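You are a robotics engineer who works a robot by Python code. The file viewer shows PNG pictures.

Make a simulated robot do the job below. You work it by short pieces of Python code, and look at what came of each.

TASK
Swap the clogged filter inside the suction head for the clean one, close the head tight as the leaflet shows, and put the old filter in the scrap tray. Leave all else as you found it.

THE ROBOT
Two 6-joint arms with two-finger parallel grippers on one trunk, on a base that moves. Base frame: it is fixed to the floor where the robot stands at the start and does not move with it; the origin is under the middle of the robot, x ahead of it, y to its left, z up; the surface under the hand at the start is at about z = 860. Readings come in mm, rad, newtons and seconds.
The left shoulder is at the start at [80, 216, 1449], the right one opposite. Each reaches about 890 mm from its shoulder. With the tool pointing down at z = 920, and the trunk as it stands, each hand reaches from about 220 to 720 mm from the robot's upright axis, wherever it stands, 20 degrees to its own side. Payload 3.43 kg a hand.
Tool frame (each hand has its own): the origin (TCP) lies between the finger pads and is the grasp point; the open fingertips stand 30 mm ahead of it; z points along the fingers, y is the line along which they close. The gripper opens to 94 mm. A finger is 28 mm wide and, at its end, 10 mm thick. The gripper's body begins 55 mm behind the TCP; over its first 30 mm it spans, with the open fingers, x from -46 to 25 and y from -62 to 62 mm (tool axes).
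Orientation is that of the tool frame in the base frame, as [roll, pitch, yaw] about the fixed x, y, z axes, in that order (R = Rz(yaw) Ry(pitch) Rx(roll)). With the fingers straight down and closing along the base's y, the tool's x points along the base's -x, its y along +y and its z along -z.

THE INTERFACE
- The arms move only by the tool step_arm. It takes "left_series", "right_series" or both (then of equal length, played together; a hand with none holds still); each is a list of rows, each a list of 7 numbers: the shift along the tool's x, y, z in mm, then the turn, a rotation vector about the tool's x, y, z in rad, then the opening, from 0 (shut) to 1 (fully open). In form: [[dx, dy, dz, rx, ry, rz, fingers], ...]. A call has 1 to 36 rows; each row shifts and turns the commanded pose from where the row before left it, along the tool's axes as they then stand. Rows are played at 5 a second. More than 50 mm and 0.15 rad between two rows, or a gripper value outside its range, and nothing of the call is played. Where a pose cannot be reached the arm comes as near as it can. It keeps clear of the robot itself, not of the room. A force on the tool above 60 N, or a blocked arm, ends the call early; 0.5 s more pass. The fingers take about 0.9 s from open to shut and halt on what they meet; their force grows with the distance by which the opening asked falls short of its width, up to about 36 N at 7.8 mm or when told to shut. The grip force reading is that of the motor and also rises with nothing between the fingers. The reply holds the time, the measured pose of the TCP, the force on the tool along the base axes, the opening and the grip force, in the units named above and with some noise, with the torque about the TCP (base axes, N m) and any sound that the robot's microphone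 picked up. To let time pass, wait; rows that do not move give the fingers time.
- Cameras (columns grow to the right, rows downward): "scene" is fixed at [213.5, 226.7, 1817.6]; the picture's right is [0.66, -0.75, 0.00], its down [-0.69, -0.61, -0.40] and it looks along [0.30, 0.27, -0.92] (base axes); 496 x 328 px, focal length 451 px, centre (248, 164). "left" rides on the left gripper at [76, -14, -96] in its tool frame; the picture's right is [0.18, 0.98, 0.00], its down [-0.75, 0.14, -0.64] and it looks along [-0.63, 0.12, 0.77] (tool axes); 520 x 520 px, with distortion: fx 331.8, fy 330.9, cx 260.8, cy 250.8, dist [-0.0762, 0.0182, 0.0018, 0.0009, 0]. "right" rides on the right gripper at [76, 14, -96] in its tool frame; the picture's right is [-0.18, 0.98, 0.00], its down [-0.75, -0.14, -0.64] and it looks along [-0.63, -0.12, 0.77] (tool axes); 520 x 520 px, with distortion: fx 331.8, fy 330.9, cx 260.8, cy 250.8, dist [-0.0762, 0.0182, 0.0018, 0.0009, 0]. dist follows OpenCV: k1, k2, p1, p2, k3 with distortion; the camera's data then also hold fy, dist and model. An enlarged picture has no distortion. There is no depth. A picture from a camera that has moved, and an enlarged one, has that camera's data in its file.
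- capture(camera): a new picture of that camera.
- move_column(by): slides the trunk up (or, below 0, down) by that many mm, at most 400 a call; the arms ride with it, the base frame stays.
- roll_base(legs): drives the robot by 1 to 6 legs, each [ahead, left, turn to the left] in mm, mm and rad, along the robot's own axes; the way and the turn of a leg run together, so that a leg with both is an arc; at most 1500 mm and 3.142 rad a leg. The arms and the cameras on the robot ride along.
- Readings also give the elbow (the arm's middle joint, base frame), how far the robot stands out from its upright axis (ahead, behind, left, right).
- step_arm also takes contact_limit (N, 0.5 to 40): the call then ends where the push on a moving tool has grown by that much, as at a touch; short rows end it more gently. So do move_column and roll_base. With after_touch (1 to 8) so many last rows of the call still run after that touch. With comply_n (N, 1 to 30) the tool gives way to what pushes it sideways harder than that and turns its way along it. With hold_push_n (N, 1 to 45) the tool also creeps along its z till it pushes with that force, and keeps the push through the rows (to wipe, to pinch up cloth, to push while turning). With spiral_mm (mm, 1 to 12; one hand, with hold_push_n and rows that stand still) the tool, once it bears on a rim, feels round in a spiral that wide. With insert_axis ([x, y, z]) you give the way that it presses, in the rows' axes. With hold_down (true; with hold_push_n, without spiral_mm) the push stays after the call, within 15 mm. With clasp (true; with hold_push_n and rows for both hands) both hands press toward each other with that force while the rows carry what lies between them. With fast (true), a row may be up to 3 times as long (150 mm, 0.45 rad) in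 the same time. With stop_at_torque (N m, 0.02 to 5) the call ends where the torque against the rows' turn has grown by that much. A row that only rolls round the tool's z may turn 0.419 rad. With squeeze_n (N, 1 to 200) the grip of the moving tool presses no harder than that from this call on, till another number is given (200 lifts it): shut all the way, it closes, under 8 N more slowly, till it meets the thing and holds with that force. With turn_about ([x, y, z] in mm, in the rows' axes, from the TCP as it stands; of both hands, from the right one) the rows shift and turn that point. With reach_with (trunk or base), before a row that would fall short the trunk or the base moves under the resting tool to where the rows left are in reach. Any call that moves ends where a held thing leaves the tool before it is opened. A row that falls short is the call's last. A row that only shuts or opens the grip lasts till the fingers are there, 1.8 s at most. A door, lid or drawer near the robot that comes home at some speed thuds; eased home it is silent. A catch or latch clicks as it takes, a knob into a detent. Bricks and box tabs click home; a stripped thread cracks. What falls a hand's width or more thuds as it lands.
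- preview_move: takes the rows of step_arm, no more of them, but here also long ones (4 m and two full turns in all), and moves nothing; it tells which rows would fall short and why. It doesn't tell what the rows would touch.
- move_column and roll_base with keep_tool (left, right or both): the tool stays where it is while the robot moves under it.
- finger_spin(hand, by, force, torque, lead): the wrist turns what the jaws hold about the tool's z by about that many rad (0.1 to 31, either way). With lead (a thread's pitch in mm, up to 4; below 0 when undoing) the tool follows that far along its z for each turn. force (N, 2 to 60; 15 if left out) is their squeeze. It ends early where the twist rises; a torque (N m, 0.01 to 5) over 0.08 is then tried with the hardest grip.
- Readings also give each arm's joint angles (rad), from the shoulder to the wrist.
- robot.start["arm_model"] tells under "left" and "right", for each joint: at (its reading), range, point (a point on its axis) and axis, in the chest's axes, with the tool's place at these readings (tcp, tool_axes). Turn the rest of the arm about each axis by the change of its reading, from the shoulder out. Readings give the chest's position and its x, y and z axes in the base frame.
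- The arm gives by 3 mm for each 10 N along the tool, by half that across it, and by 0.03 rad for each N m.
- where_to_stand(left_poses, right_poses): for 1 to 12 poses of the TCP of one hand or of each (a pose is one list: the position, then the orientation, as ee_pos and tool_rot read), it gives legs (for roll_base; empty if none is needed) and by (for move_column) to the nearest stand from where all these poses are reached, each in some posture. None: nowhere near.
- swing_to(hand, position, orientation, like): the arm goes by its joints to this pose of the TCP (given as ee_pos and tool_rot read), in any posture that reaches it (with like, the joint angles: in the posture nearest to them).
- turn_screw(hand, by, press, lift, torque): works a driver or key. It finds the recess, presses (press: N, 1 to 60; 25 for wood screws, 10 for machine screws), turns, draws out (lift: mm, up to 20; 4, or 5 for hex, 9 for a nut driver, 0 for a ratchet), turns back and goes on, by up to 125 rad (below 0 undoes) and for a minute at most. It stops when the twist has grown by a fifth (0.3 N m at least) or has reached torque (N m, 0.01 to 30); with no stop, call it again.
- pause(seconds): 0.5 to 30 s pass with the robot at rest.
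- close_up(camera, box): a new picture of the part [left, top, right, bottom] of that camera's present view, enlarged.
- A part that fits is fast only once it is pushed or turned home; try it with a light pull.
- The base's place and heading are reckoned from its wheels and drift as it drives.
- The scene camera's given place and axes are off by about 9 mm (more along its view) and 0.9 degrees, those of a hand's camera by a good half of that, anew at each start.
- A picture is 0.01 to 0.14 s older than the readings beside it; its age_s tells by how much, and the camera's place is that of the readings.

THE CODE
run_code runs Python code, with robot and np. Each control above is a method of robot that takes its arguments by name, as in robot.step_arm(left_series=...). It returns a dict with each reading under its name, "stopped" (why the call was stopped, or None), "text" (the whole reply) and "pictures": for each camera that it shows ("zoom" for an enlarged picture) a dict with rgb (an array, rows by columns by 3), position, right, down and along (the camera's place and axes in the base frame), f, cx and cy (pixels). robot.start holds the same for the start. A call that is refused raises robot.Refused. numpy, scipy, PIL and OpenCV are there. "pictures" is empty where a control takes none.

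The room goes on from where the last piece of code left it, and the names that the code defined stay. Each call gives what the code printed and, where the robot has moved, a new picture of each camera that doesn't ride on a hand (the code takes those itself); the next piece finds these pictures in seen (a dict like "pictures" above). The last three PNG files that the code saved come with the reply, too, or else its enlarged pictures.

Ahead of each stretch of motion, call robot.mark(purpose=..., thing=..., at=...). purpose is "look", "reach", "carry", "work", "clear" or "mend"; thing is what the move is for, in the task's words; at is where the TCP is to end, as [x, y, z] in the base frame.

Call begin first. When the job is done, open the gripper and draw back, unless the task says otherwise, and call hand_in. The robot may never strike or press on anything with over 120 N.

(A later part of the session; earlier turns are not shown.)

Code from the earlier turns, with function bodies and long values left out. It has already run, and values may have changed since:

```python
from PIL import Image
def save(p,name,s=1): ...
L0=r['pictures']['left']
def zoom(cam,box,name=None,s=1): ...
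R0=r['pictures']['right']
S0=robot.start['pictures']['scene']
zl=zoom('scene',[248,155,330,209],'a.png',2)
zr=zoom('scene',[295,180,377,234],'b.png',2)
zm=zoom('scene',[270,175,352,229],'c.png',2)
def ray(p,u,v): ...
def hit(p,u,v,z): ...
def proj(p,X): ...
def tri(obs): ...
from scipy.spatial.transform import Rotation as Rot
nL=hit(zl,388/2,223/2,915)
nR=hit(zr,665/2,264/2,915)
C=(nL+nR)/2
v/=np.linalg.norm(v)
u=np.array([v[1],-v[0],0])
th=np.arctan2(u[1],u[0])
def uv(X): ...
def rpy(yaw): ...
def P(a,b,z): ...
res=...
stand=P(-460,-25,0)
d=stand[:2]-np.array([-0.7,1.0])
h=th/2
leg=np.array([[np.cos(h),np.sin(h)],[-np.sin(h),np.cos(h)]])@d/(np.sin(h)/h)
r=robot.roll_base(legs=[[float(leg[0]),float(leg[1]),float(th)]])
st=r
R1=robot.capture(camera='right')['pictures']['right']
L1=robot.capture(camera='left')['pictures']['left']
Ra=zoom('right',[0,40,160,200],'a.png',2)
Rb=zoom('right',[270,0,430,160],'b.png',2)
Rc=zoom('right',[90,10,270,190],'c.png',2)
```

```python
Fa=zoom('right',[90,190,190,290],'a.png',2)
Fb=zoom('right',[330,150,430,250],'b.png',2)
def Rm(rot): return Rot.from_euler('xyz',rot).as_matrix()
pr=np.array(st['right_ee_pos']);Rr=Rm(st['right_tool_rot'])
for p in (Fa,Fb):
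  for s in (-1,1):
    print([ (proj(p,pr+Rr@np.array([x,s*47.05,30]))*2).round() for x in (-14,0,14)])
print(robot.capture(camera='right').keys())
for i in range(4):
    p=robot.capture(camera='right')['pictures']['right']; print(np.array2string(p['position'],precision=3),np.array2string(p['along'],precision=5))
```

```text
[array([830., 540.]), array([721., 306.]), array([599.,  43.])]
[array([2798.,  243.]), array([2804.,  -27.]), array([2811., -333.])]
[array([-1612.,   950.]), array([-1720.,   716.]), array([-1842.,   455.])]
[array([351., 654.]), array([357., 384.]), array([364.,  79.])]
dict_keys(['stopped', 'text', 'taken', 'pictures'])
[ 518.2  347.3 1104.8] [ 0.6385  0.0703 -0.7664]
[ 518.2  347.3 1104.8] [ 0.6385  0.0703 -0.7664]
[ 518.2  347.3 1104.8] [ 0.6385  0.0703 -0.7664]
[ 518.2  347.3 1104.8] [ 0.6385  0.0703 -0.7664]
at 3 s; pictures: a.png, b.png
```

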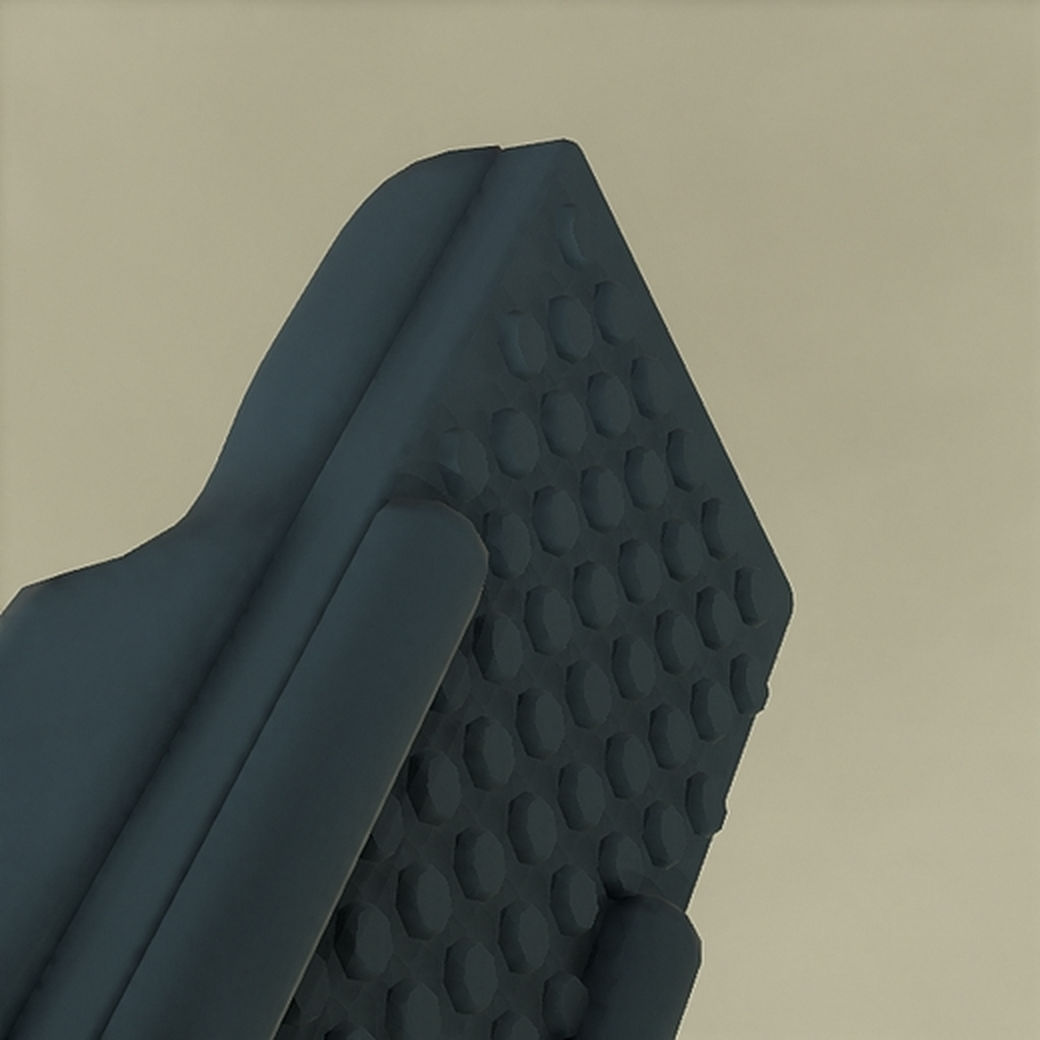

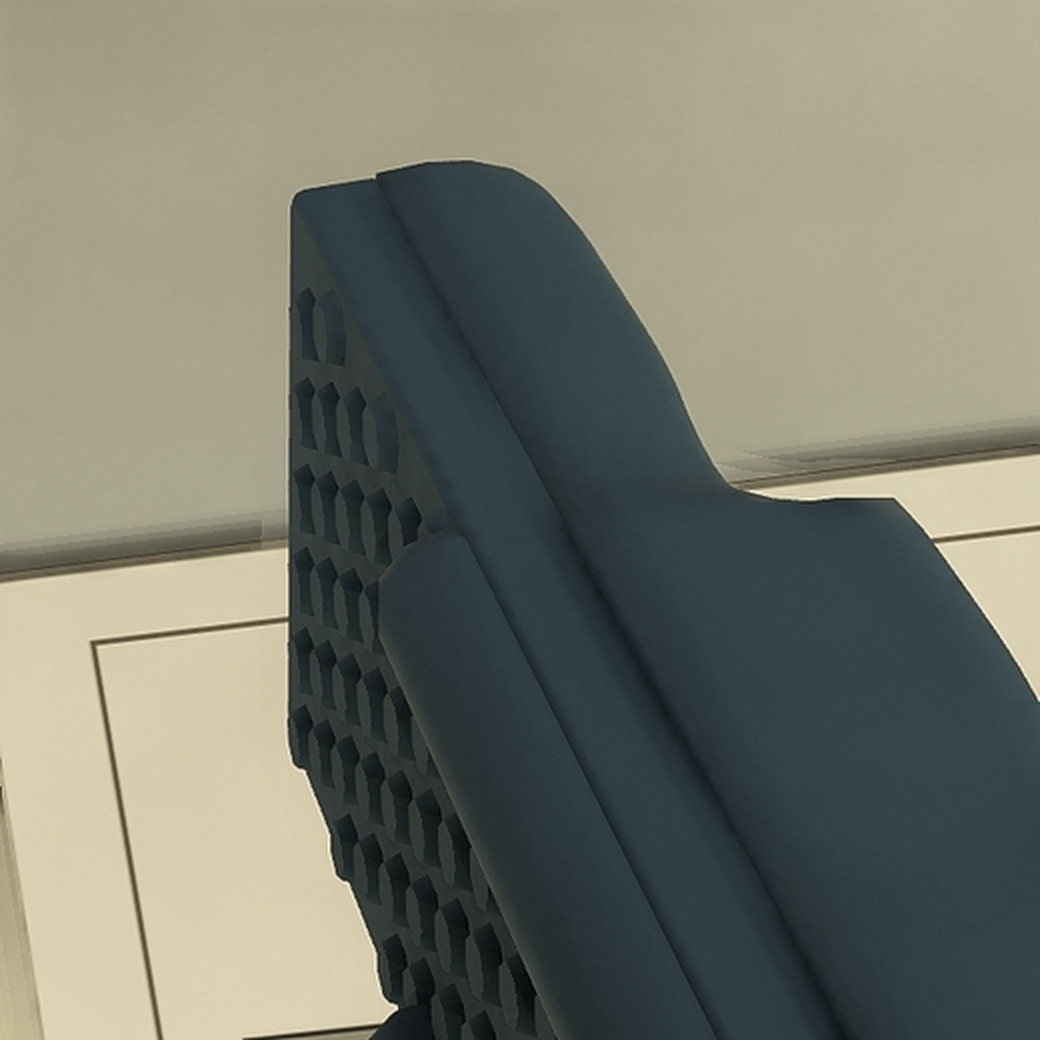

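```python
import cv2
from scipy.optimize import least_squares
from scipy import ndimage as ndi
np.set_printoptions(precision=2,suppress=True,linewidth=160)
# nominal mounts (camera in tool frame), from picture data and readings
def camR(p):
    M=np.array([p['right'],p['down'],p['along']],float).T
    U,_,Vt=np.linalg.svd(M); return U@Vt
NOM={}
for h,pa,pb in (('left',L0,L1),('right',R0,R1)):
    out=[]
    for p,s in ((pa,robot.start),(pb,st)):
        Rt=Rm(s[h+'_tool_rot']); out.append((Rt.T@(p['position']-np.array(s[h+'_ee_pos'])),Rt.T@camR(p)))
    print(h,[o[0] for o in out],np.degrees(Rot.from_matrix(out[0][1].T@out[1][1]).as_rotvec()))
    NOM[h]=((out[0][0]+out[1][0])/2,Rot.from_matrix([o[1] for o in out]).mean().as_matrix())
def toolpose(h,p):
    t,Rc=NOM[h]; Rt=camR(p)@Rc.T; return np.array(p['position'])-Rt@t,Rt
def norm(p,a,b):
    o,d=ray(p,a,b); M=np.array([p['right'],p['down'],p['along']],float).T; c=np.linalg.solve(M,d); return c[:2]/c[2]
OBS=[]; FOBS=[]; CAL={'left':np.zeros(6),'right':np.zeros(6)}; PT={}
def addobs(h,name,p,a,b,sig=0.001):
    pt,Rt=toolpose(h,p); OBS.append(dict(h=h,name=name,pt=pt,Rt=Rt,n=norm(p,a,b),sig=sig))
def addfin(h,p,a,b,sx,sy,gap,sig=0.002):
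    FOBS.append(dict(h=h,n=norm(p,a,b),sx=sx,sy=sy,gap=gap,sig=sig))
def mount(h,c=None):
    c=CAL[h] if c is None else c; t,Rc=NOM[h]; return t+c[:3],Rc@Rot.from_rotvec(c[3:]).as_matrix()
def fix(h,p):
    pt,Rt=toolpose(h,p); t,Rc=mount(h); q=dict(p); q['position']=pt+Rt@t; M=Rt@Rc
    q['right'],q['down'],q['along']=M[:,0],M[:,1],M[:,2]; return q
addfin('right',Fa,572/2,138/2,1,-1,94.1);addfin('right',Fa,796/2,602/2,-1,-1,94.1)
addfin('right',Fb,292/2,191/2,1,1,94.1);addfin('right',Fb,289/2,745/2,-1,1,94.1,0.005)
def blob(p,a,b,kind):
    im=p['rgb'].astype(float); g=im.mean(2) if kind=='bright' else -im[...,0]
    g=ndi.gaussian_filter(g,1.0)
    a=int(round(a));b=int(round(b)); c=np.median(g[b-2:b+3,a-2:a+3])
    thr=(c+np.percentile(g[max(b-60,0):b+60,max(a-60,0):a+60],10))/2
    lab,_=ndi.label(g>thr); m=ndi.binary_fill_holes(lab==lab[b,a]); yy,xx=np.nonzero(m)
    return xx.mean(),yy.mean(),int(m.sum())
for n,p,a,b,k in (('sR',Ra,320,558,'bright'),('sL',Rb,458,456,'bright'),('cRn',Rc,250,396,'dark'),('cLn',Rc,731,300,'dark'),('cRf',Rc,380,733,'dark'),('cLf',Rc,811,658,'dark')):
    x,y,s=blob(p,a/2,b/2,k); print(n,x*2,y*2,s); addobs('right',n,p,x,y); PT[n]=hit(p,x,y,930)
for n,p,a,b in (('kRn',Ra,54,206),('kRf',Ra,415,802),('kLf',Rb,613,724)):
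    addobs('right',n,p,a/2,b/2,0.002); PT[n]=hit(p,a/2,b/2,912)
Ga=zoom('left',[85,140,185,240],'a.png',2)
Gb=zoom('left',[320,180,420,280],'b.png',2)
```

```text
left [array([ 74.79, -16.  , -96.47]), array([ 76.88, -15.44, -95.28])] [-0.2  -0.29 -0.1 ]
right [array([ 77.88,  14.39, -96.89]), array([ 77.  ,  15.31, -96.79])] [-0.07  0.03 -0.19]
sR 319.69 558.025 400
sL 457.3250883392226 455.565371024735 566
cRn 248.88774459320288 395.4418125643666 971
cLn 730.5442435775452 300.22835394862034 1051
cRf 379.14619883040933 732.1081871345029 684
cLf 810.5386666666667 657.664 750
at 3 s; pictures: a.png, b.png
```

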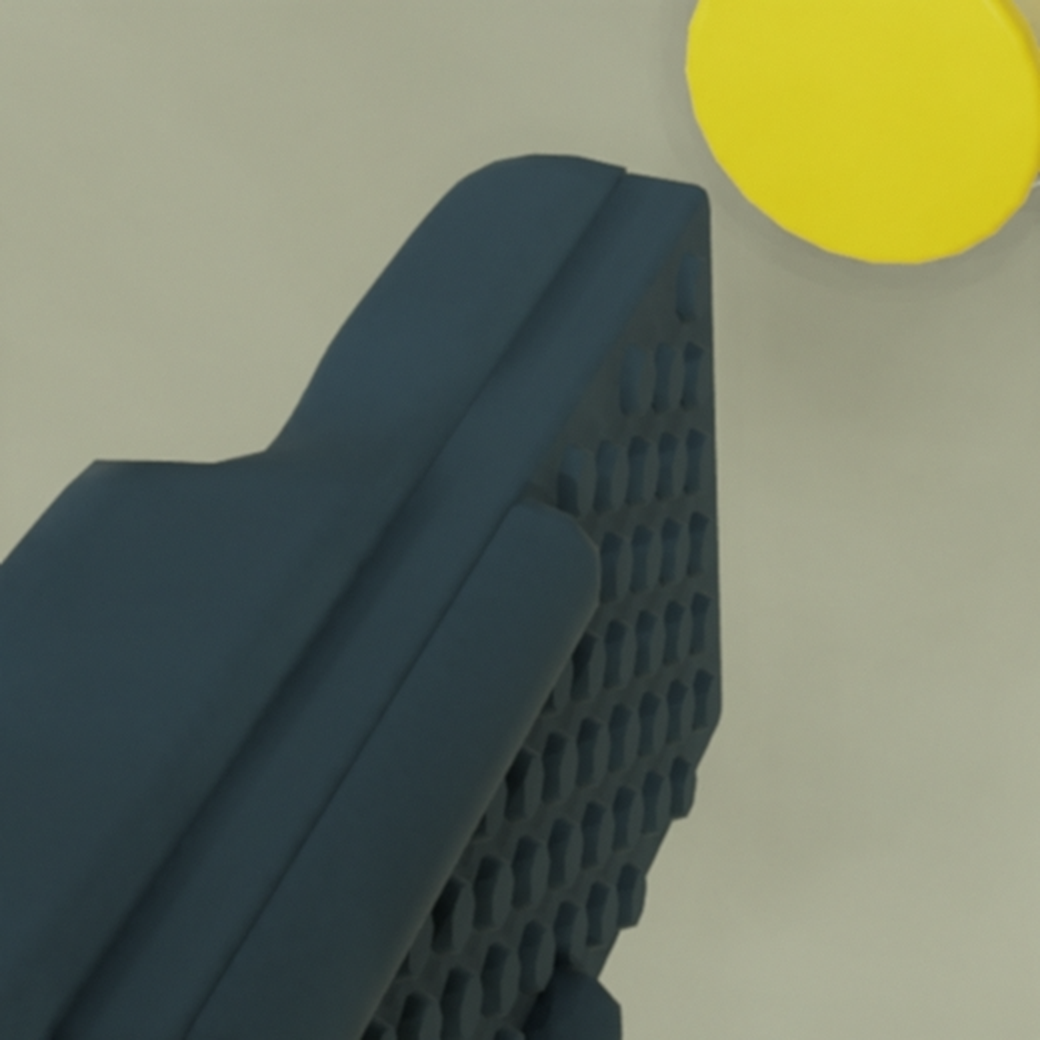

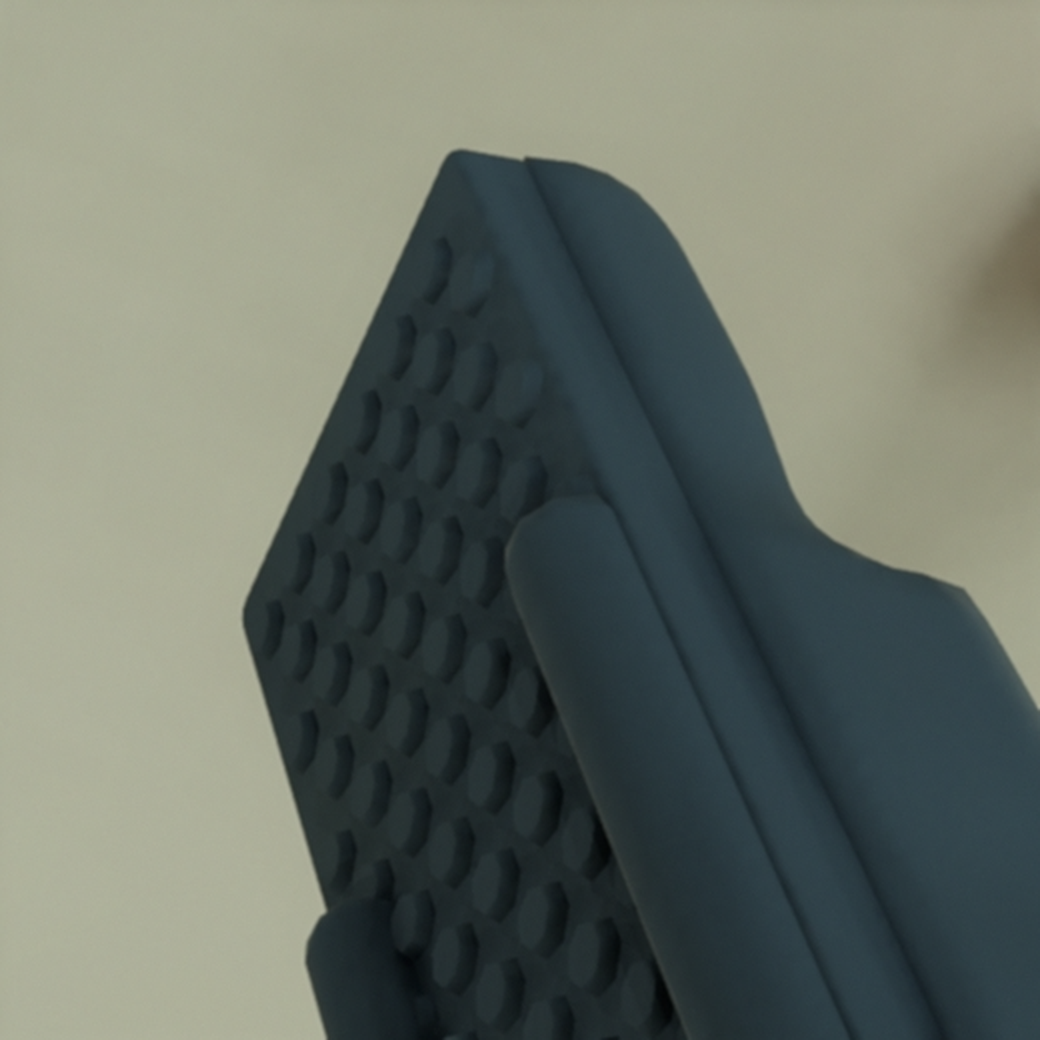

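```python
addfin('left',Ga,709/2,186/2,1,-1,94.3);addfin('left',Ga,723/2,716/2,-1,-1,94.3)
addfin('left',Gb,452/2,148/2,1,1,94.3);addfin('left',Gb,240/2,614/2,-1,1,94.3)
for i in range(2):
    r=robot.pause(seconds=0.5); p=robot.capture(camera='right')['pictures']['right']; q=robot.capture(camera='left')['pictures']['left']
    print(r['right_ee_pos'],r['right_tool_rot'],p['position'],np.array2string(p['along'],precision=4),np.array2string(p['right'],precision=4),r['robot x, y, heading'],r['chest position'])
    for h,pp in (('right',p),('left',q)):
        Rt=Rm(r[h+'_tool_rot']); print('   ',h,Rt.T@(pp['position']-np.array(r[h+'_ee_pos'])),np.array2string((Rt.T@camR(pp)).T.ravel(),precision=4))
st=r
```

```text
[595.3, 355.6, 1008.3] [3.141, -0.001, -2.848] [ 517.1  345.8 1106. ] [ 0.6384  0.0701 -0.7665] [-0.1098  0.9939 -0.0005] [132.4, 183.8, 0.298] [133.2, 184.3, 1448.4]
    right [ 77.79  13.31 -97.61] [-0.1825  0.9832  0.0009 -0.7531 -0.1392 -0.643  -0.6321 -0.1181  0.7658]
    left [ 75.93 -14.1  -96.37] [ 0.1844  0.9829  0.0014 -0.7532  0.1422 -0.6423 -0.6315  0.1173  0.7665]
[595.2, 355.3, 1008.4] [3.141, -0.001, -2.848] [ 517.   345.4 1106.2] [ 0.6385  0.0704 -0.7664] [-0.1098  0.9939 -0.0002] [132.4, 183.8, 0.298] [133.0, 183.8, 1448.4]
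    right [ 77.82  13.21 -97.71] [-0.1825  0.9832  0.0006 -0.7529 -0.1394 -0.6432 -0.6323 -0.1179  0.7657]
    left [ 76.03 -14.07 -96.37] [ 0.1845  0.9828  0.0012 -0.753   0.1421 -0.6425 -0.6316  0.1176  0.7663]
at 4 s; pictures: scene
```

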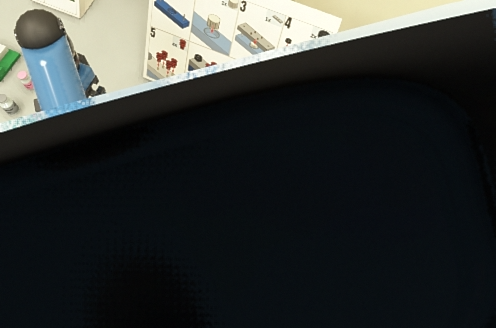

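```python
def shot(h,X,half=30):
    full=robot.capture(camera=h)['pictures'][h]; a,b=proj(fix(h,full),X)
    if not(5<a<515 and 5<b<515): return None
    a0=min(max(a-half,0),520-2*half); b0=min(max(b-half,0),520-2*half)
    return zoom(h,[float(a0),float(b0),float(a0+2*half),float(b0+2*half)])
def look(h,names,add=True,half=44,name='m.png'):
    tiles=[];out={}
    for n in names:
        p=shot(h,PT[n],half)
        if p is None: continue
        a,b=proj(fix(h,p),PT[n]); im=p['rgb'].astype(int)
        # nearest blob of the right kind
        if n[0]=='s':
            g=im.mean(2); m=g>(np.percentile(g,3)+np.percentile(g,97))/2
        else:
            m=(im[...,0]<im[...,1]*1.5+10)&(im.mean(2)<90)
        lab,k=ndi.label(ndi.binary_opening(m,iterations=2)); best=None
        for i in range(1,k+1):
            yy,xx=np.nonzero(lab==i)
            if len(xx)<200 or len(xx)>14000 or xx.min()==0 or yy.min()==0 or xx.max()==519 or yy.max()==519: continue
            dd=np.hypot(xx.mean()-a,yy.mean()-b)
            if best is None or dd<best[0]: best=(dd,xx.mean(),yy.mean(),len(xx))
        t=np.ascontiguousarray(p['rgb'].astype('uint8')); cv2.drawMarker(t,(int(a),int(b)),(0,0,255),0,14,1)
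        if best:
            cv2.drawMarker(t,(int(round(best[1])),int(round(best[2]))),(0,255,0),1,14,1); out[n]=(p,best[1],best[2])
            print(n,'px off',round(best[0],1),'area',best[3],'hit-PT',hit(fix(h,p),best[1],best[2],PT[n][2])-PT[n])
            if add: addobs(h,n,p,best[1],best[2])
        tiles.append(cv2.resize(t,(346,346),interpolation=cv2.INTER_AREA))
    while len(tiles)%3: tiles.append(np.zeros_like(tiles[0]))
    Image.fromarray(np.vstack([np.hstack(tiles[i:i+3]) for i in range(0,len(tiles),3)])).save(name)
    return out
FE=['sR','sL','cRn','cLn','cRf','cLf']
o=look('right',FE,add=False)
```

```text
sR px off 11.0 area 1251 hit-PT [-0.31 -0.89  0.  ]
sL px off 5.9 area 1852 hit-PT [-0.45 -0.12  0.  ]
cRn px off 8.8 area 3482 hit-PT [-0.4  -0.54  0.  ]
cLn px off 6.9 area 3942 hit-PT [-0.4  -0.32  0.  ]
cRf px off 5.9 area 2680 hit-PT [-0.21 -0.47  0.  ]
cLf px off 4.9 area 2986 hit-PT [-0.3  -0.31  0.  ]
at 4 s; pictures: m.png
```

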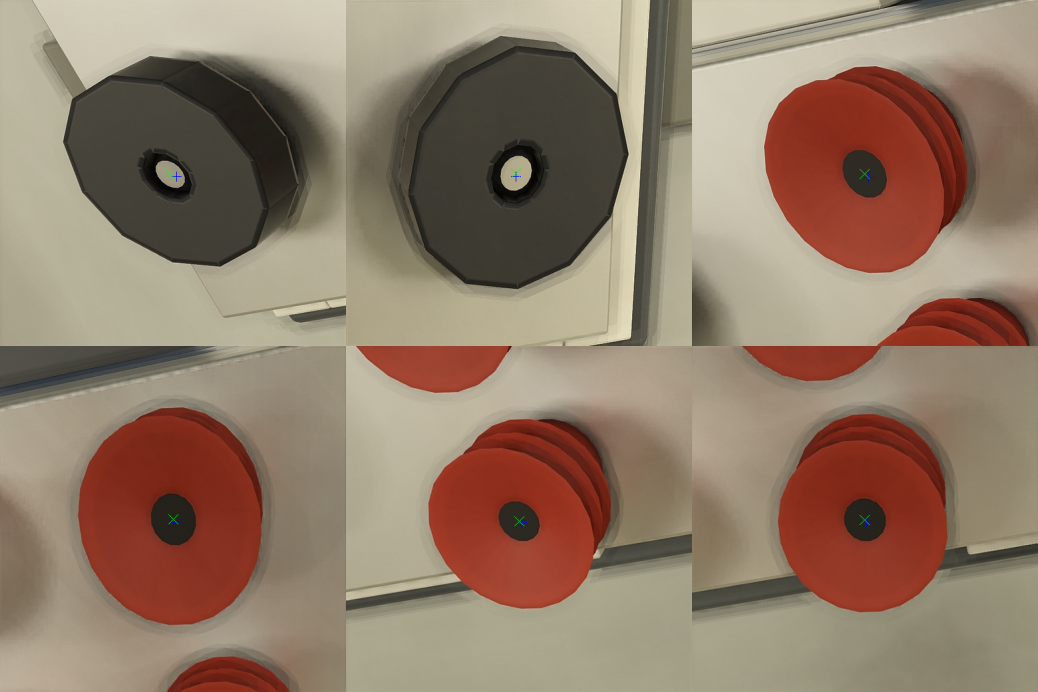

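```python
az=np.arctan2(0.1835,0.983); pit=np.arcsin(0.6427)
def nomR(s):
    right=np.array([-s*np.sin(az),np.cos(az),0]); rad=np.array([np.cos(az),s*np.sin(az),0]); z=np.array([0,0,1.])
    along=-np.sin(pit)*rad+np.cos(pit)*z; down=-np.cos(pit)*rad-np.sin(pit)*z
    return np.array([right,down,along]).T
old=dict(NOM)
NOM={'left':(np.array([76.2,-14.2,-96.3]),nomR(-1)),'right':(np.array([76.2,14.2,-96.3]),nomR(1))}
for ob in OBS:
    t,Rc=old[ob['h']]; pc=ob['pt']+ob['Rt']@t; Rw=ob['Rt']@Rc; t,Rc=NOM[ob['h']]; ob['Rt']=Rw@Rc.T; ob['pt']=pc-ob['Rt']@t
for n,(p,a,b) in o.items(): addobs('right',n,p,a,b)
PRI={}   # name -> (z, sigma)
FIN=np.array([12.5,0.5,29.7])
def solve(verbose=True,extra=None):
    global FIN
    names=sorted({ob['name'] for ob in OBS}); keys=[]
    for ob in OBS:
        ob['key']=(ob['h'],)+tuple(np.round(ob['pt'],0))
        for k in keys:
            if k[0]==ob['h'] and np.linalg.norm(np.array(k[1:])-ob['pt'])<1.0: ob['key']=k
        if ob['key'] not in keys: keys.append(ob['key'])
    x0=np.concatenate([CAL['left'],CAL['right'],FIN]+[PT[n] for n in names]+[np.zeros(6)]*len(keys))
    def unpack(x):
        cal={'left':x[:6],'right':x[6:12]}; fin=x[12:15]; pts={n:x[15+3*i:18+3*i] for i,n in enumerate(names)}; o0=15+3*len(names)
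        return cal,fin,pts,{k:x[o0+6*i:o0+6*i+6] for i,k in enumerate(keys)}
    def res(x):
        cal,fin,pts,dk=unpack(x); r=[]; M={h:mount(h,cal[h]) for h in cal}; DR={k:Rot.from_rotvec(dk[k][3:]).as_matrix() for k in keys}
        for ob in OBS:
            t,Rc=M[ob['h']]; d=dk[ob['key']]; Xt=(DR[ob['key']]@ob['Rt']).T@(pts[ob['name']]-ob['pt']-d[:3]); c=Rc.T@(Xt-t); r+=list((c[:2]/c[2]-ob['n'])/ob['sig'])
        for ob in FOBS:
            t,Rc=M[ob['h']]; c=Rc.T@(np.array([ob['sx']*fin[0],ob['sy']*(ob['gap']/2+fin[1]),fin[2]])-t); r+=list((c[:2]/c[2]-ob['n'])/ob['sig'])
        for h in cal: r+=list(cal[h][:3]/3.0)+list(cal[h][3:]/0.006)
        r+=list((fin-[12.5,0.5,29.7])/[2,1.5,1.0])
        for k in keys: r+=list(dk[k][:3]/0.7)+list(dk[k][3:]/0.0015)
        for n,(z,s) in PRI.items():
            if n in pts: r.append((pts[n][2]-z)/s)
        for grp in (['sR','sL'],['cRn','cLn','cRf','cLf'],['kRn','kRf','kLf','kLn']):
            g=[n for n in grp if n in pts]
            for n in g[1:]: r.append((pts[n][2]-pts[g[0]][2])/0.3)
        if extra: r+=list(extra(cal,pts,M))
        return np.array(r)
    s=least_squares(res,x0,x_scale='jac'); cal,FIN,pts,dk=unpack(s.x); CAL.update(cal); PT.update(pts)
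    sd=np.sqrt(np.diag(np.linalg.pinv(s.jac.T@s.jac))); sc,sf,sp,_=unpack(sd)
    if verbose:
        print('cost',round(2*s.cost,1),'n',len(s.fun)-len(x0),'fin',FIN,sf)
        for h in cal: print(h,cal[h][:3],np.degrees(cal[h][3:]),'sd',sc[h][:3],np.degrees(sc[h][3:]))
        for n in names: print(n,PT[n],sp[n])
        print('studs',np.linalg.norm(PT['sL']-PT['sR']))
    return dk
PRI.update(sR=(930,6),cRn=(938,8),kRn=(913,8))
dk=solve()
p=fix('right',Ra); cs=[(220,392),(308,402),(398,455),(465,537),(487,617),(470,683),(407,714),(328,707),(242,662),(173,588),(140,503),(153,432)]
def flats(p,cs,z):
    X=np.array([hit(p,a/2,b/2,z) for a,b in cs]); c=X.mean(0); an=np.arctan2(X[:,1]-c[1],X[:,0]-c[0])
    return c,np.linalg.norm(X-c,axis=1),np.degrees(np.angle(np.exp(12j*an).mean())/12)
print(flats(p,cs,PT['sR'][2]))
print(flats(fix('right',Rb),[(454,245),(555,254),(626,322),(645,426),(617,530),(550,610),(461,650),(376,640),(307,584),(280,492),(298,385),(362,292)],PT['sR'][2]))
d=PT['sL']-PT['sR']; print('head angle',np.degrees(np.arctan2(-d[0],d[1])))
```

```text
cost 9.4 n 28 fin [13.17 -1.16 29.69] [0.22 0.64 0.96]
left [ 1.07  1.52 -2.4 ] [-0.04  0.11 -0.36] sd [1.29 0.92 1.79] [0.32 0.31 0.17]
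right [1.97 3.54 2.39] [ 0.12  0.1  -0.12] sd [1.29 0.92 1.74] [0.32 0.32 0.19]
cLf [569.93 340.73 937.99] [2.63 0.7  7.34]
cLn [542.43 332.82 937.99] [1.63 0.96 7.34]
cRf [581.34 300.95 937.99] [3.1  2.29 7.34]
cRn [553.87 293.03 937.99] [2.01 2.65 7.33]
kLf [563.09 415.65 913.  ] [2.31 2.93 8.01]
kRf [615.25 233.52 913.  ] [4.37 5.13 8.01]
kRn [562.27 218.3  913.  ] [2.3  5.78 8.  ]
sL [540.95 391.45 929.71] [1.41 1.58 5.77]
sR [583.87 241.98 929.71] [2.5  3.82 5.76]
studs 155.51369205278058
(array([584.4 , 242.17, 929.71]), array([13.91, 13.86, 13.82, 13.85, 13.83, 14.12, 13.84, 13.83, 13.87, 13.93, 13.99, 14.05]), np.float64(-13.912219295637414))
(array([541.36, 391.79, 929.71]), array([14.  , 14.04, 14.13, 14.01, 14.12, 14.09, 14.03, 13.91, 14.03, 13.91, 13.99, 14.11]), np.float64(-13.811973434200606))
head angle 16.02135558046032
at 4 s; pictures: none, as the robot has not moved
```

```python
def Rdown(yaw): return Rm([np.pi,0,np.pi+yaw])
def yawof(R): return np.arctan2(-R[1,0],-R[0,0])
def cur(h): return np.array(st[h+'_ee_pos'],float),Rm(st[h+'_tool_rot'])
GR={'left':1.0,'right':1.0}
def plan(h,via,yaw=None,grip=None,n=None,speed=150,start=None,rnd=20,tw=(0,1),gw=(0,1),R1=None):
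    p0,R0=cur(h) if start is None else start
    pts=[p0]+[np.array(x,float) for x in via]
    # polyline with rounded corners
    dense=[pts[0]]
    for i in range(1,len(pts)-1):
        a,b,c=pts[i-1:i+2]; la=np.linalg.norm(b-a); lc=np.linalg.norm(c-b)
        ra=min(rnd,la*(0.95 if i==1 else 0.5)); rc=min(rnd,lc*(0.95 if i==len(pts)-2 else 0.5))
        s=b+(a-b)/la*ra; e=b+(c-b)/lc*rc
        dense+=[(1-t)**2*s+2*t*(1-t)*b+t*t*e for t in np.linspace(0,1,12)]
    dense.append(pts[-1]); dense=np.array(dense); S=np.r_[0,np.cumsum(np.linalg.norm(np.diff(dense,axis=0),axis=1)+1e-9)]
    if R1 is None: R1=R0 if yaw is None else Rdown(yaw)
    rv=Rot.from_matrix(R1@R0.T).as_rotvec(); ang=np.linalg.norm(rv)
    if n is None: n=int(max(2,np.ceil(S[-1]/(speed*0.2)*1.3)+1,np.ceil(ang/(tw[1]-tw[0])/0.095)))
    ease=lambda t:(lambda t:t*t*(3-2*t))(np.clip(t,0,1))
    g0=GR[h]; g1=g0 if grip is None else grip; rows=[]; pp,RR=p0,R0
    for k in range(1,n+1):
        t=k/n; s=ease(t)*S[-1]; p=np.array([np.interp(s,S,dense[:,j]) for j in range(3)])
        R=Rot.from_rotvec(rv*ease((t-tw[0])/(tw[1]-tw[0]))).as_matrix()@R0
        g=g0+(g1-g0)*np.clip((t-gw[0])/(gw[1]-gw[0]),0,1)
        rows.append([float(x) for x in np.r_[RR.T@(p-pp),Rot.from_matrix(RR.T@R).as_rotvec(),g]]); pp,RR=p,R
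    return rows
def show(r,hs=('left','right')):
    print('t',r.get('clock'),'stopped',r['stopped'])
    for h in hs:
        R=Rm(r[h+'_tool_rot']); print(h,r[h+'_ee_pos'],'yaw',round(np.degrees(yawof(R)),1),'tilt',np.degrees(R[:2,2]).round(2),'F',r[h+'_ft_force'],'T',r[h+'_wrist_torque'],'gap',r[h+'_finger_gap'],r[h+'_gripper_force'],'j',r[h+'_joint angles'])
    known=('clock','left_','right_','trunk','robot x','stands','chest')
    for l in r['text'].split('\n'):
        if not l.startswith(known) or 'mean' in l: print('  >',l)
def go(left=None,right=None,**kw):
    global st
    a={}
    if left is not None: a['left_series']=left
    if right is not None: a['right_series']=right
    r=robot.step_arm(**a,**kw); st=r
    for h,rows in (('left',left),('right',right)):
        if rows is not None: GR[h]=rows[-1][6]
    show(r,[h for h,rows in (('left',left),('right',right)) if rows is not None]); return r
def mark(purpose,thing,at): robot.mark(purpose=purpose,thing=thing,at=[round(float(x),1) for x in at])
def view(h,name='a.png',s=1.5):
    p=robot.capture(camera=h)['pictures'][h]; save(p,name,s); return p
hov=PT['sR']*[1,1,0]+[0,0,976]
rows=plan('right',[hov+[-3,12,26],hov],yaw=np.radians(1.1),grip=48/94,rnd=40)
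print(len(rows),robot.preview_move(right_series=rows)['text'])
mark('reach','right thumb nut',hov)
r=go(right=rows)
R2=view('right')
o=look('right',FE)
```

```text
7 every row is in reach
t 5.3 stopped None
right [582.9, 240.9, 975.9] yaw 1.1 tilt [ 0.   -0.03] F [-0.4, 0.2, 0.4] T [-0.02, 0.0, -0.02] gap 48.0 0.0 j [-0.367, 0.134, 0.0, 1.827, -0.002, -1.963, 0.642]
  > right joints allow a turn about the tool's z of: [2.269, -3.491]
sR px off 20.7 area 1530 hit-PT [-1.81 -0.53  0.  ]
cRn px off 33.9 area 4564 hit-PT [-1.84 -1.85  0.  ]
cLn px off 34.6 area 5274 hit-PT [-1.73 -2.15  0.  ]
cRf px off 30.9 area 3274 hit-PT [-2.09 -1.9   0.  ]
cLf px off 30.8 area 3636 hit-PT [-1.98 -2.17  0.  ]
at 5 s; pictures: scene, a.png, m.png
```

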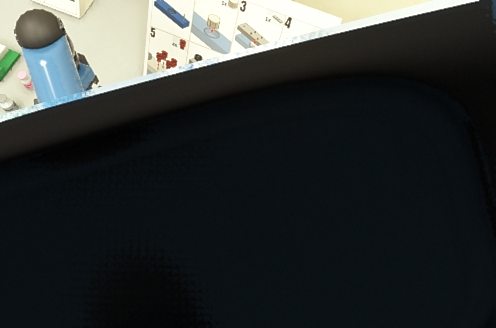

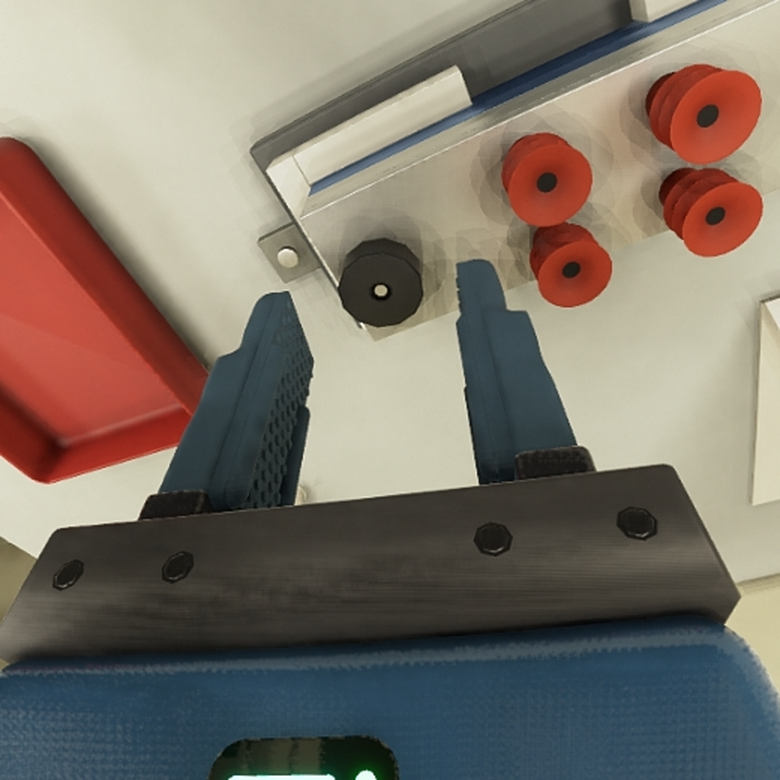

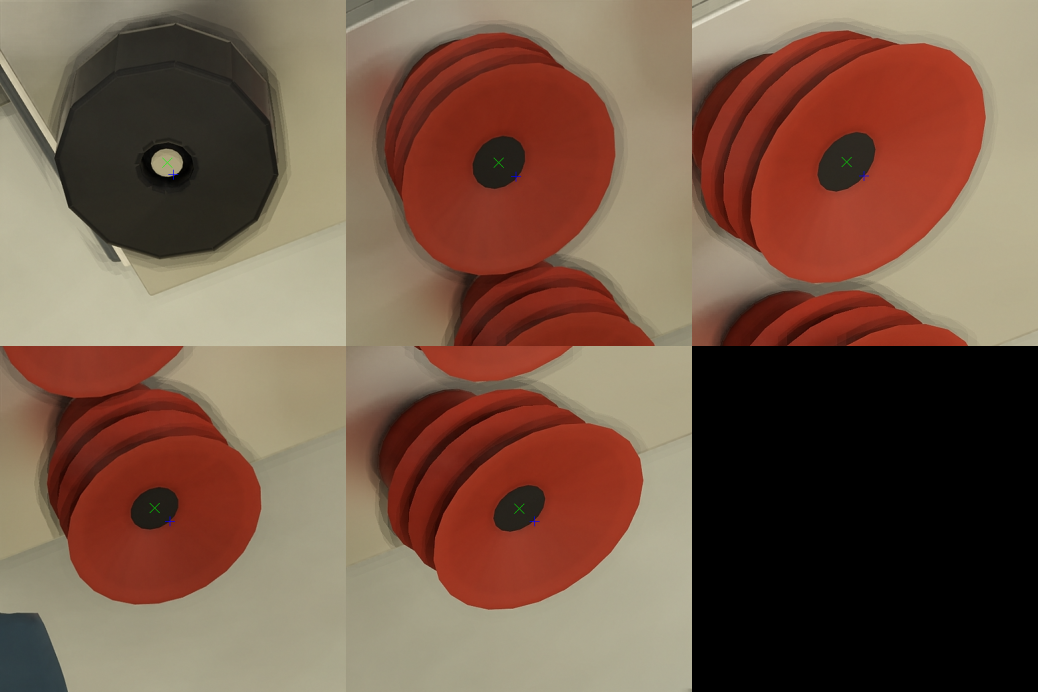

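```python
Ha=zoom('right',[160,90,300,230],'a.png',2)
Hb=zoom('right',[150,170,250,270],'b.png',2)
Hc=zoom('right',[270,150,370,250],'c.png',2)
dk=solve()
print(dk)
```

```text
cost 11.8 n 38 fin [13.17 -1.1  29.65] [0.21 0.6  0.96]
left [ 1.15  1.5  -2.61] [-0.03  0.11 -0.36] sd [1.24 0.92 1.67] [0.32 0.31 0.17]
right [1.96 3.69 2.15] [ 0.15  0.04 -0.04] sd [1.2  0.71 1.6 ] [0.29 0.24 0.16]
cLf [570.5  340.7  934.93] [1.36 0.5  2.27]
cLn [542.48 332.67 934.91] [1.23 0.49 2.27]
cRf [582.06 300.12 934.88] [1.42 0.49 2.26]
cRn [554.06 292.09 934.89] [1.27 0.53 2.26]
kLf [562.76 415.82 913.  ] [2.29 2.91 8.01]
kRf [614.59 233.54 913.  ] [4.33 5.07 8.01]
kRn [561.57 218.4  913.  ] [2.22 5.71 8.  ]
sL [540.8  392.01 928.23] [1.26 0.83 2.36]
sR [583.8  241.13 928.23] [1.46 0.86 2.34]
studs 156.88519954127932
{('right', np.float64(595.0), np.float64(356.0), np.float64(1008.0)): array([-0.61, -0.11,  0.24, -0.  ,  0.  , -0.  ]), ('right', np.float64(594.0), np.float64(354.0), np.float64(1010.0)): array([-0.06,  0.21, -0.5 ,  0.  , -0.  ,  0.  ]), ('right', np.float64(582.0), np.float64(242.0), np.float64(975.0)): array([ 0.67, -0.11,  0.31, -0.  , -0.  , -0.  ])}
at 5 s; pictures: a.png, b.png, c.png
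```

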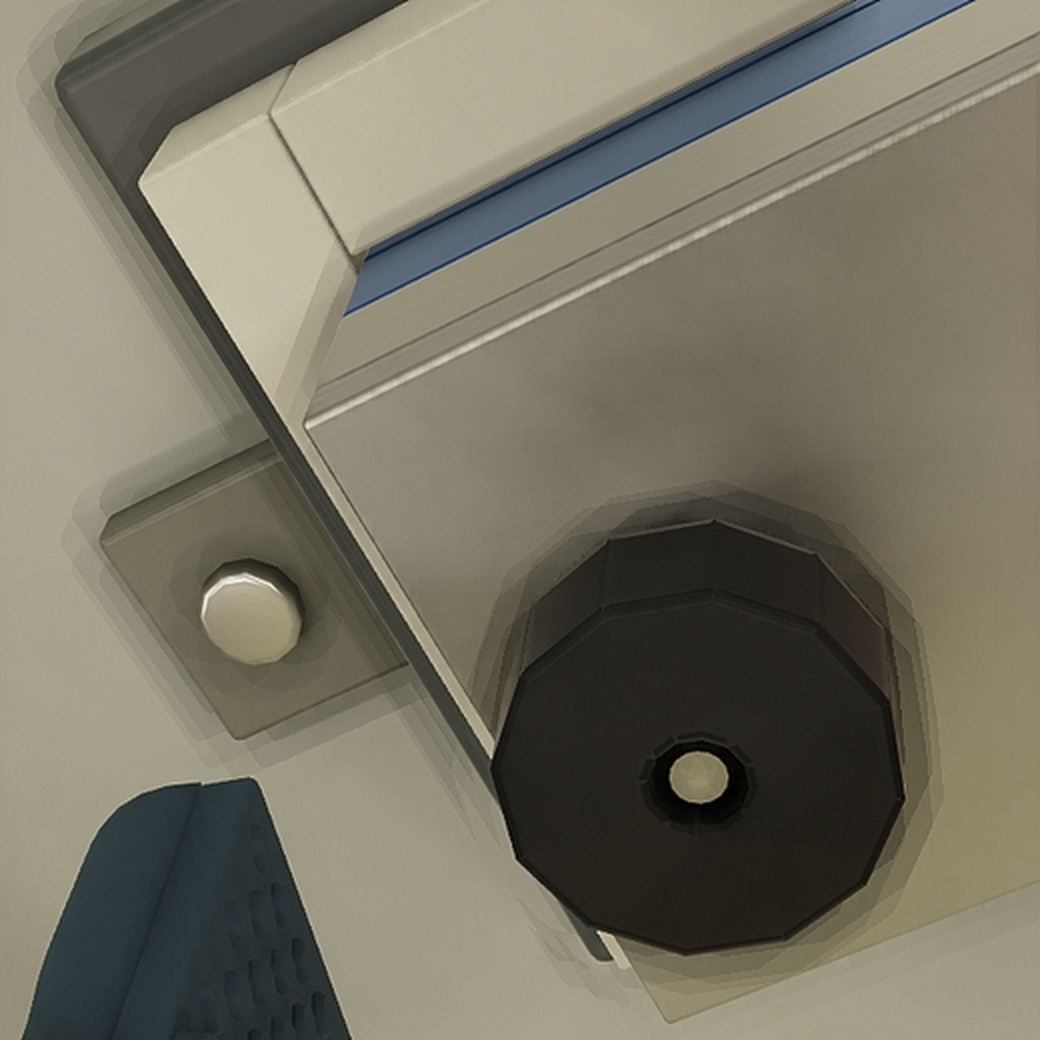

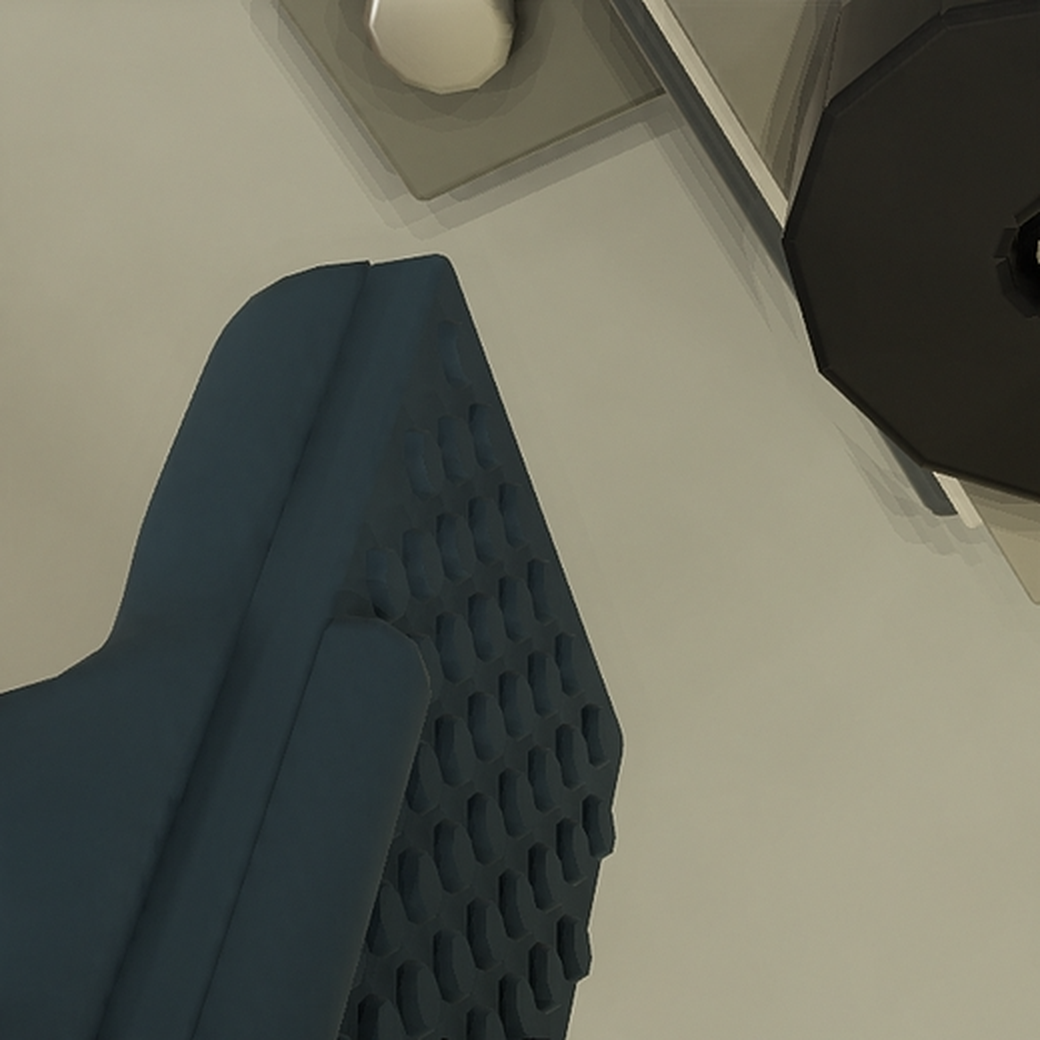

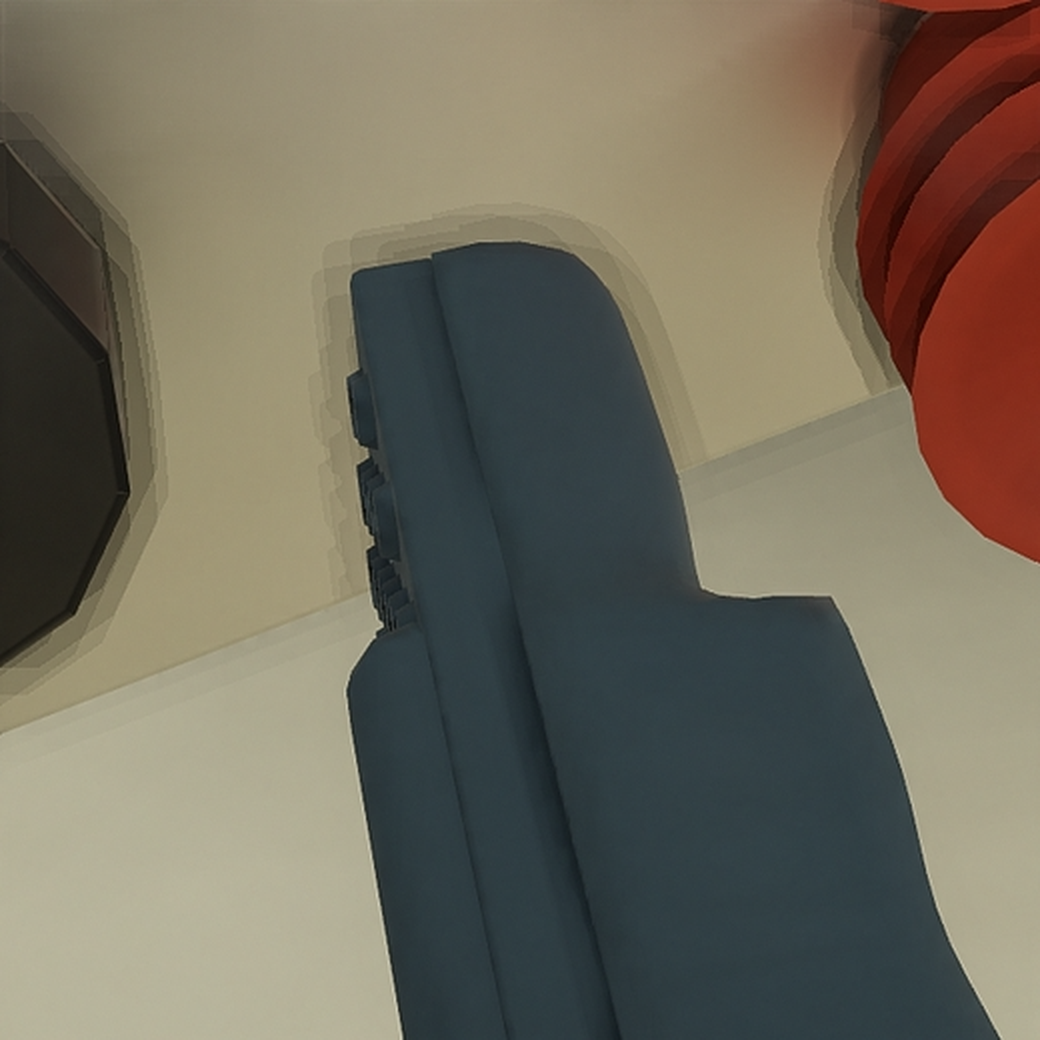

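```python
addfin('right',Hb,447/2,253/2,1,-1,48.0);addfin('right',Hb,625/2,742/2,-1,-1,48.0);addfin('right',Hc,349/2,270/2,1,1,48.0)
addobs('right','kRn',Ha,305/2,427/2,0.002);addobs('right','kRf',Ha,669/2,1022/2,0.002)
dk=solve()
def vert(p,a,b,XY):
    o,d=ray(p,a,b); t=((np.array(XY[:2])-o[:2])@d[:2])/(d[:2]@d[:2]); X=o+t*d; return X[2],np.linalg.norm(X[:2]-XY[:2])
p=fix('right',Ha)
k=hit(p,305/2,427/2,PT['kRn'][2]); print('seam',vert(p,343/2,316/2,k))
cs=[(714,590),(822,620),(890,700),(904,798),(866,884),(784,939),(685,954),(588,925),(517,860),(493,770),(523,673),(606,606)]
for dz in (0,1,2): print(flats(p,cs,PT['sR'][2]+dz), hit(p,698/2,776/2,PT['sR'][2]))
k=hit(p,714/2,590/2,PT['sR'][2]+0.5); print('nut lower edge',vert(p,715/2,521/2,k))
def intool(h,p,X): 
    pt,Rt=toolpose(h,p); return Rt.T@(X-pt)
print('stud in tool',intool('right',Ha,hit(p,698/2,776/2,PT['sR'][2]+0.3)), toolpose('right',Ha)[0], st['right_ee_pos'])
```

```text
cost 18.7 n 48 fin [13.5   0.2  30.38] [0.16 0.32 0.92]
left [ 3.2   1.12 -5.42] [-0.01  0.13 -0.35] sd [0.95 0.93 1.25] [0.32 0.31 0.17]
right [ 3.95  4.14 -0.23] [ 0.13  0.05 -0.04] sd [0.91 0.66 1.28] [0.28 0.23 0.16]
cLf [568.32 340.7  937.83] [1.01 0.48 1.89]
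cLn [540.4 332.7 937.8] [0.89 0.48 1.89]
cRf [579.85 300.26 937.77] [1.07 0.47 1.88]
cRn [551.94 292.26 937.78] [0.93 0.51 1.88]
kLf [560.94 416.05 914.65] [1.13 1.12 2.21]
kRf [612.92 233.14 914.64] [1.47 0.99 2.19]
kRn [559.82 217.9  914.65] [1.07 1.09 2.19]
sL [538.72 391.85 931.12] [0.92 0.8  1.98]
sR [581.6  241.47 931.12] [1.12 0.82 1.96]
studs 156.37412919504405
seam (np.float64(893.8212346226242), np.float64(0.18018414502745714))
(array([581.09, 241.8 , 931.12]), array([13.95, 14.31, 14.03, 13.9 , 14.05, 13.95, 14.01, 14.02, 14.09, 13.88, 13.97, 14.05]), np.float64(-14.135091761783068)) [580.64 241.79 931.12]
(array([580.52, 241.92, 932.12]), array([13.85, 14.21, 13.93, 13.8 , 13.95, 13.85, 13.91, 13.92, 13.99, 13.78, 13.87, 13.96]), np.float64(-14.135091761783128)) [580.64 241.79 931.12]
(array([579.95, 242.04, 933.12]), array([13.75, 14.1 , 13.83, 13.7 , 13.85, 13.75, 13.81, 13.82, 13.89, 13.68, 13.77, 13.86]), np.float64(-14.135091761783045)) [580.64 241.79 931.12]
nut lower edge (np.float64(921.3132538929466), np.float64(0.060899400852729324))
stud in tool [ 1.05  0.24 43.92] [581.56 241.66 975.34] [582.9, 240.9, 975.9]
at 5 s; pictures: none, as the robot has not moved
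```

```python
def rel(h,d,n=None,grip=None,rz=0.0,gw=(0,1)):
    p0,R0=cur(h); return plan(h,[p0+R0@np.array(d,float)],grip=grip,n=n,R1=R0@Rot.from_rotvec([0,0,rz]).as_matrix(),gw=gw)
mark('reach','right thumb nut',[581.5,241.3,951])
r=go(right=rel('right',[1.0,0.25,25],n=4,grip=37/94))
R3=view('right')
o=look('right',FE)
dk=solve()
p,a,b=o['sR']; print('stud in tool',intool('right',p,hit(fix('right',p),a,b,PT['sR'][2])), toolpose('right',p)[0])
```

```text
t 6.3 stopped None
right [583.8, 241.7, 952.2] yaw 1.1 tilt [-0.11 -0.15] F [-0.1, 0.1, 0.7] T [-0.04, -0.01, -0.01] gap 37.0 0.1 j [-0.367, 0.12, 0.0, 1.765, -0.002, -1.888, 0.642]
  > right joints allow a turn about the tool's z of: [2.269, -3.491]
sR px off 7.6 area 1883 hit-PT [ 0.58 -0.31  0.  ]
cRn px off 5.2 area 6111 hit-PT [0.33 0.04 0.  ]
cLn px off 7.8 area 7407 hit-PT [0.25 0.47 0.  ]
cRf px off 6.5 area 4072 hit-PT [0.55 0.14 0.  ]
cLf px off 8.3 area 4802 hit-PT [0.48 0.55 0.  ]
cost 19.9 n 58 fin [13.5   0.21 30.41] [0.16 0.32 0.91]
left [ 3.22  1.12 -5.43] [-0.01  0.13 -0.35] sd [0.95 0.93 1.25] [0.32 0.31 0.17]
right [ 3.89  4.38 -0.22] [ 0.15 -0.04 -0.08] sd [0.88 0.61 1.27] [0.26 0.21 0.15]
cLf [568.18 340.59 938.27] [0.95 0.46 1.69]
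cLn [540.32 332.62 938.25] [0.85 0.45 1.69]
cRf [579.7  300.21 938.2 ] [0.99 0.39 1.67]
cRn [551.85 292.22 938.22] [0.88 0.41 1.68]
kLf [560.79 415.65 915.23] [1.08 1.02 1.99]
kRf [612.68 233.16 915.23] [1.34 0.79 1.97]
kRn [559.67 217.95 915.23] [1.   0.87 1.97]
sL [538.64 391.58 931.68] [0.9  0.73 1.76]
sR [581.43 241.51 931.68] [1.03 0.6  1.73]
studs 156.04740664627306
stud in tool [ 0.67  0.04 20.09] [582.52 241.31 951.77]
at 6 s; pictures: scene, a.png, m.png
```

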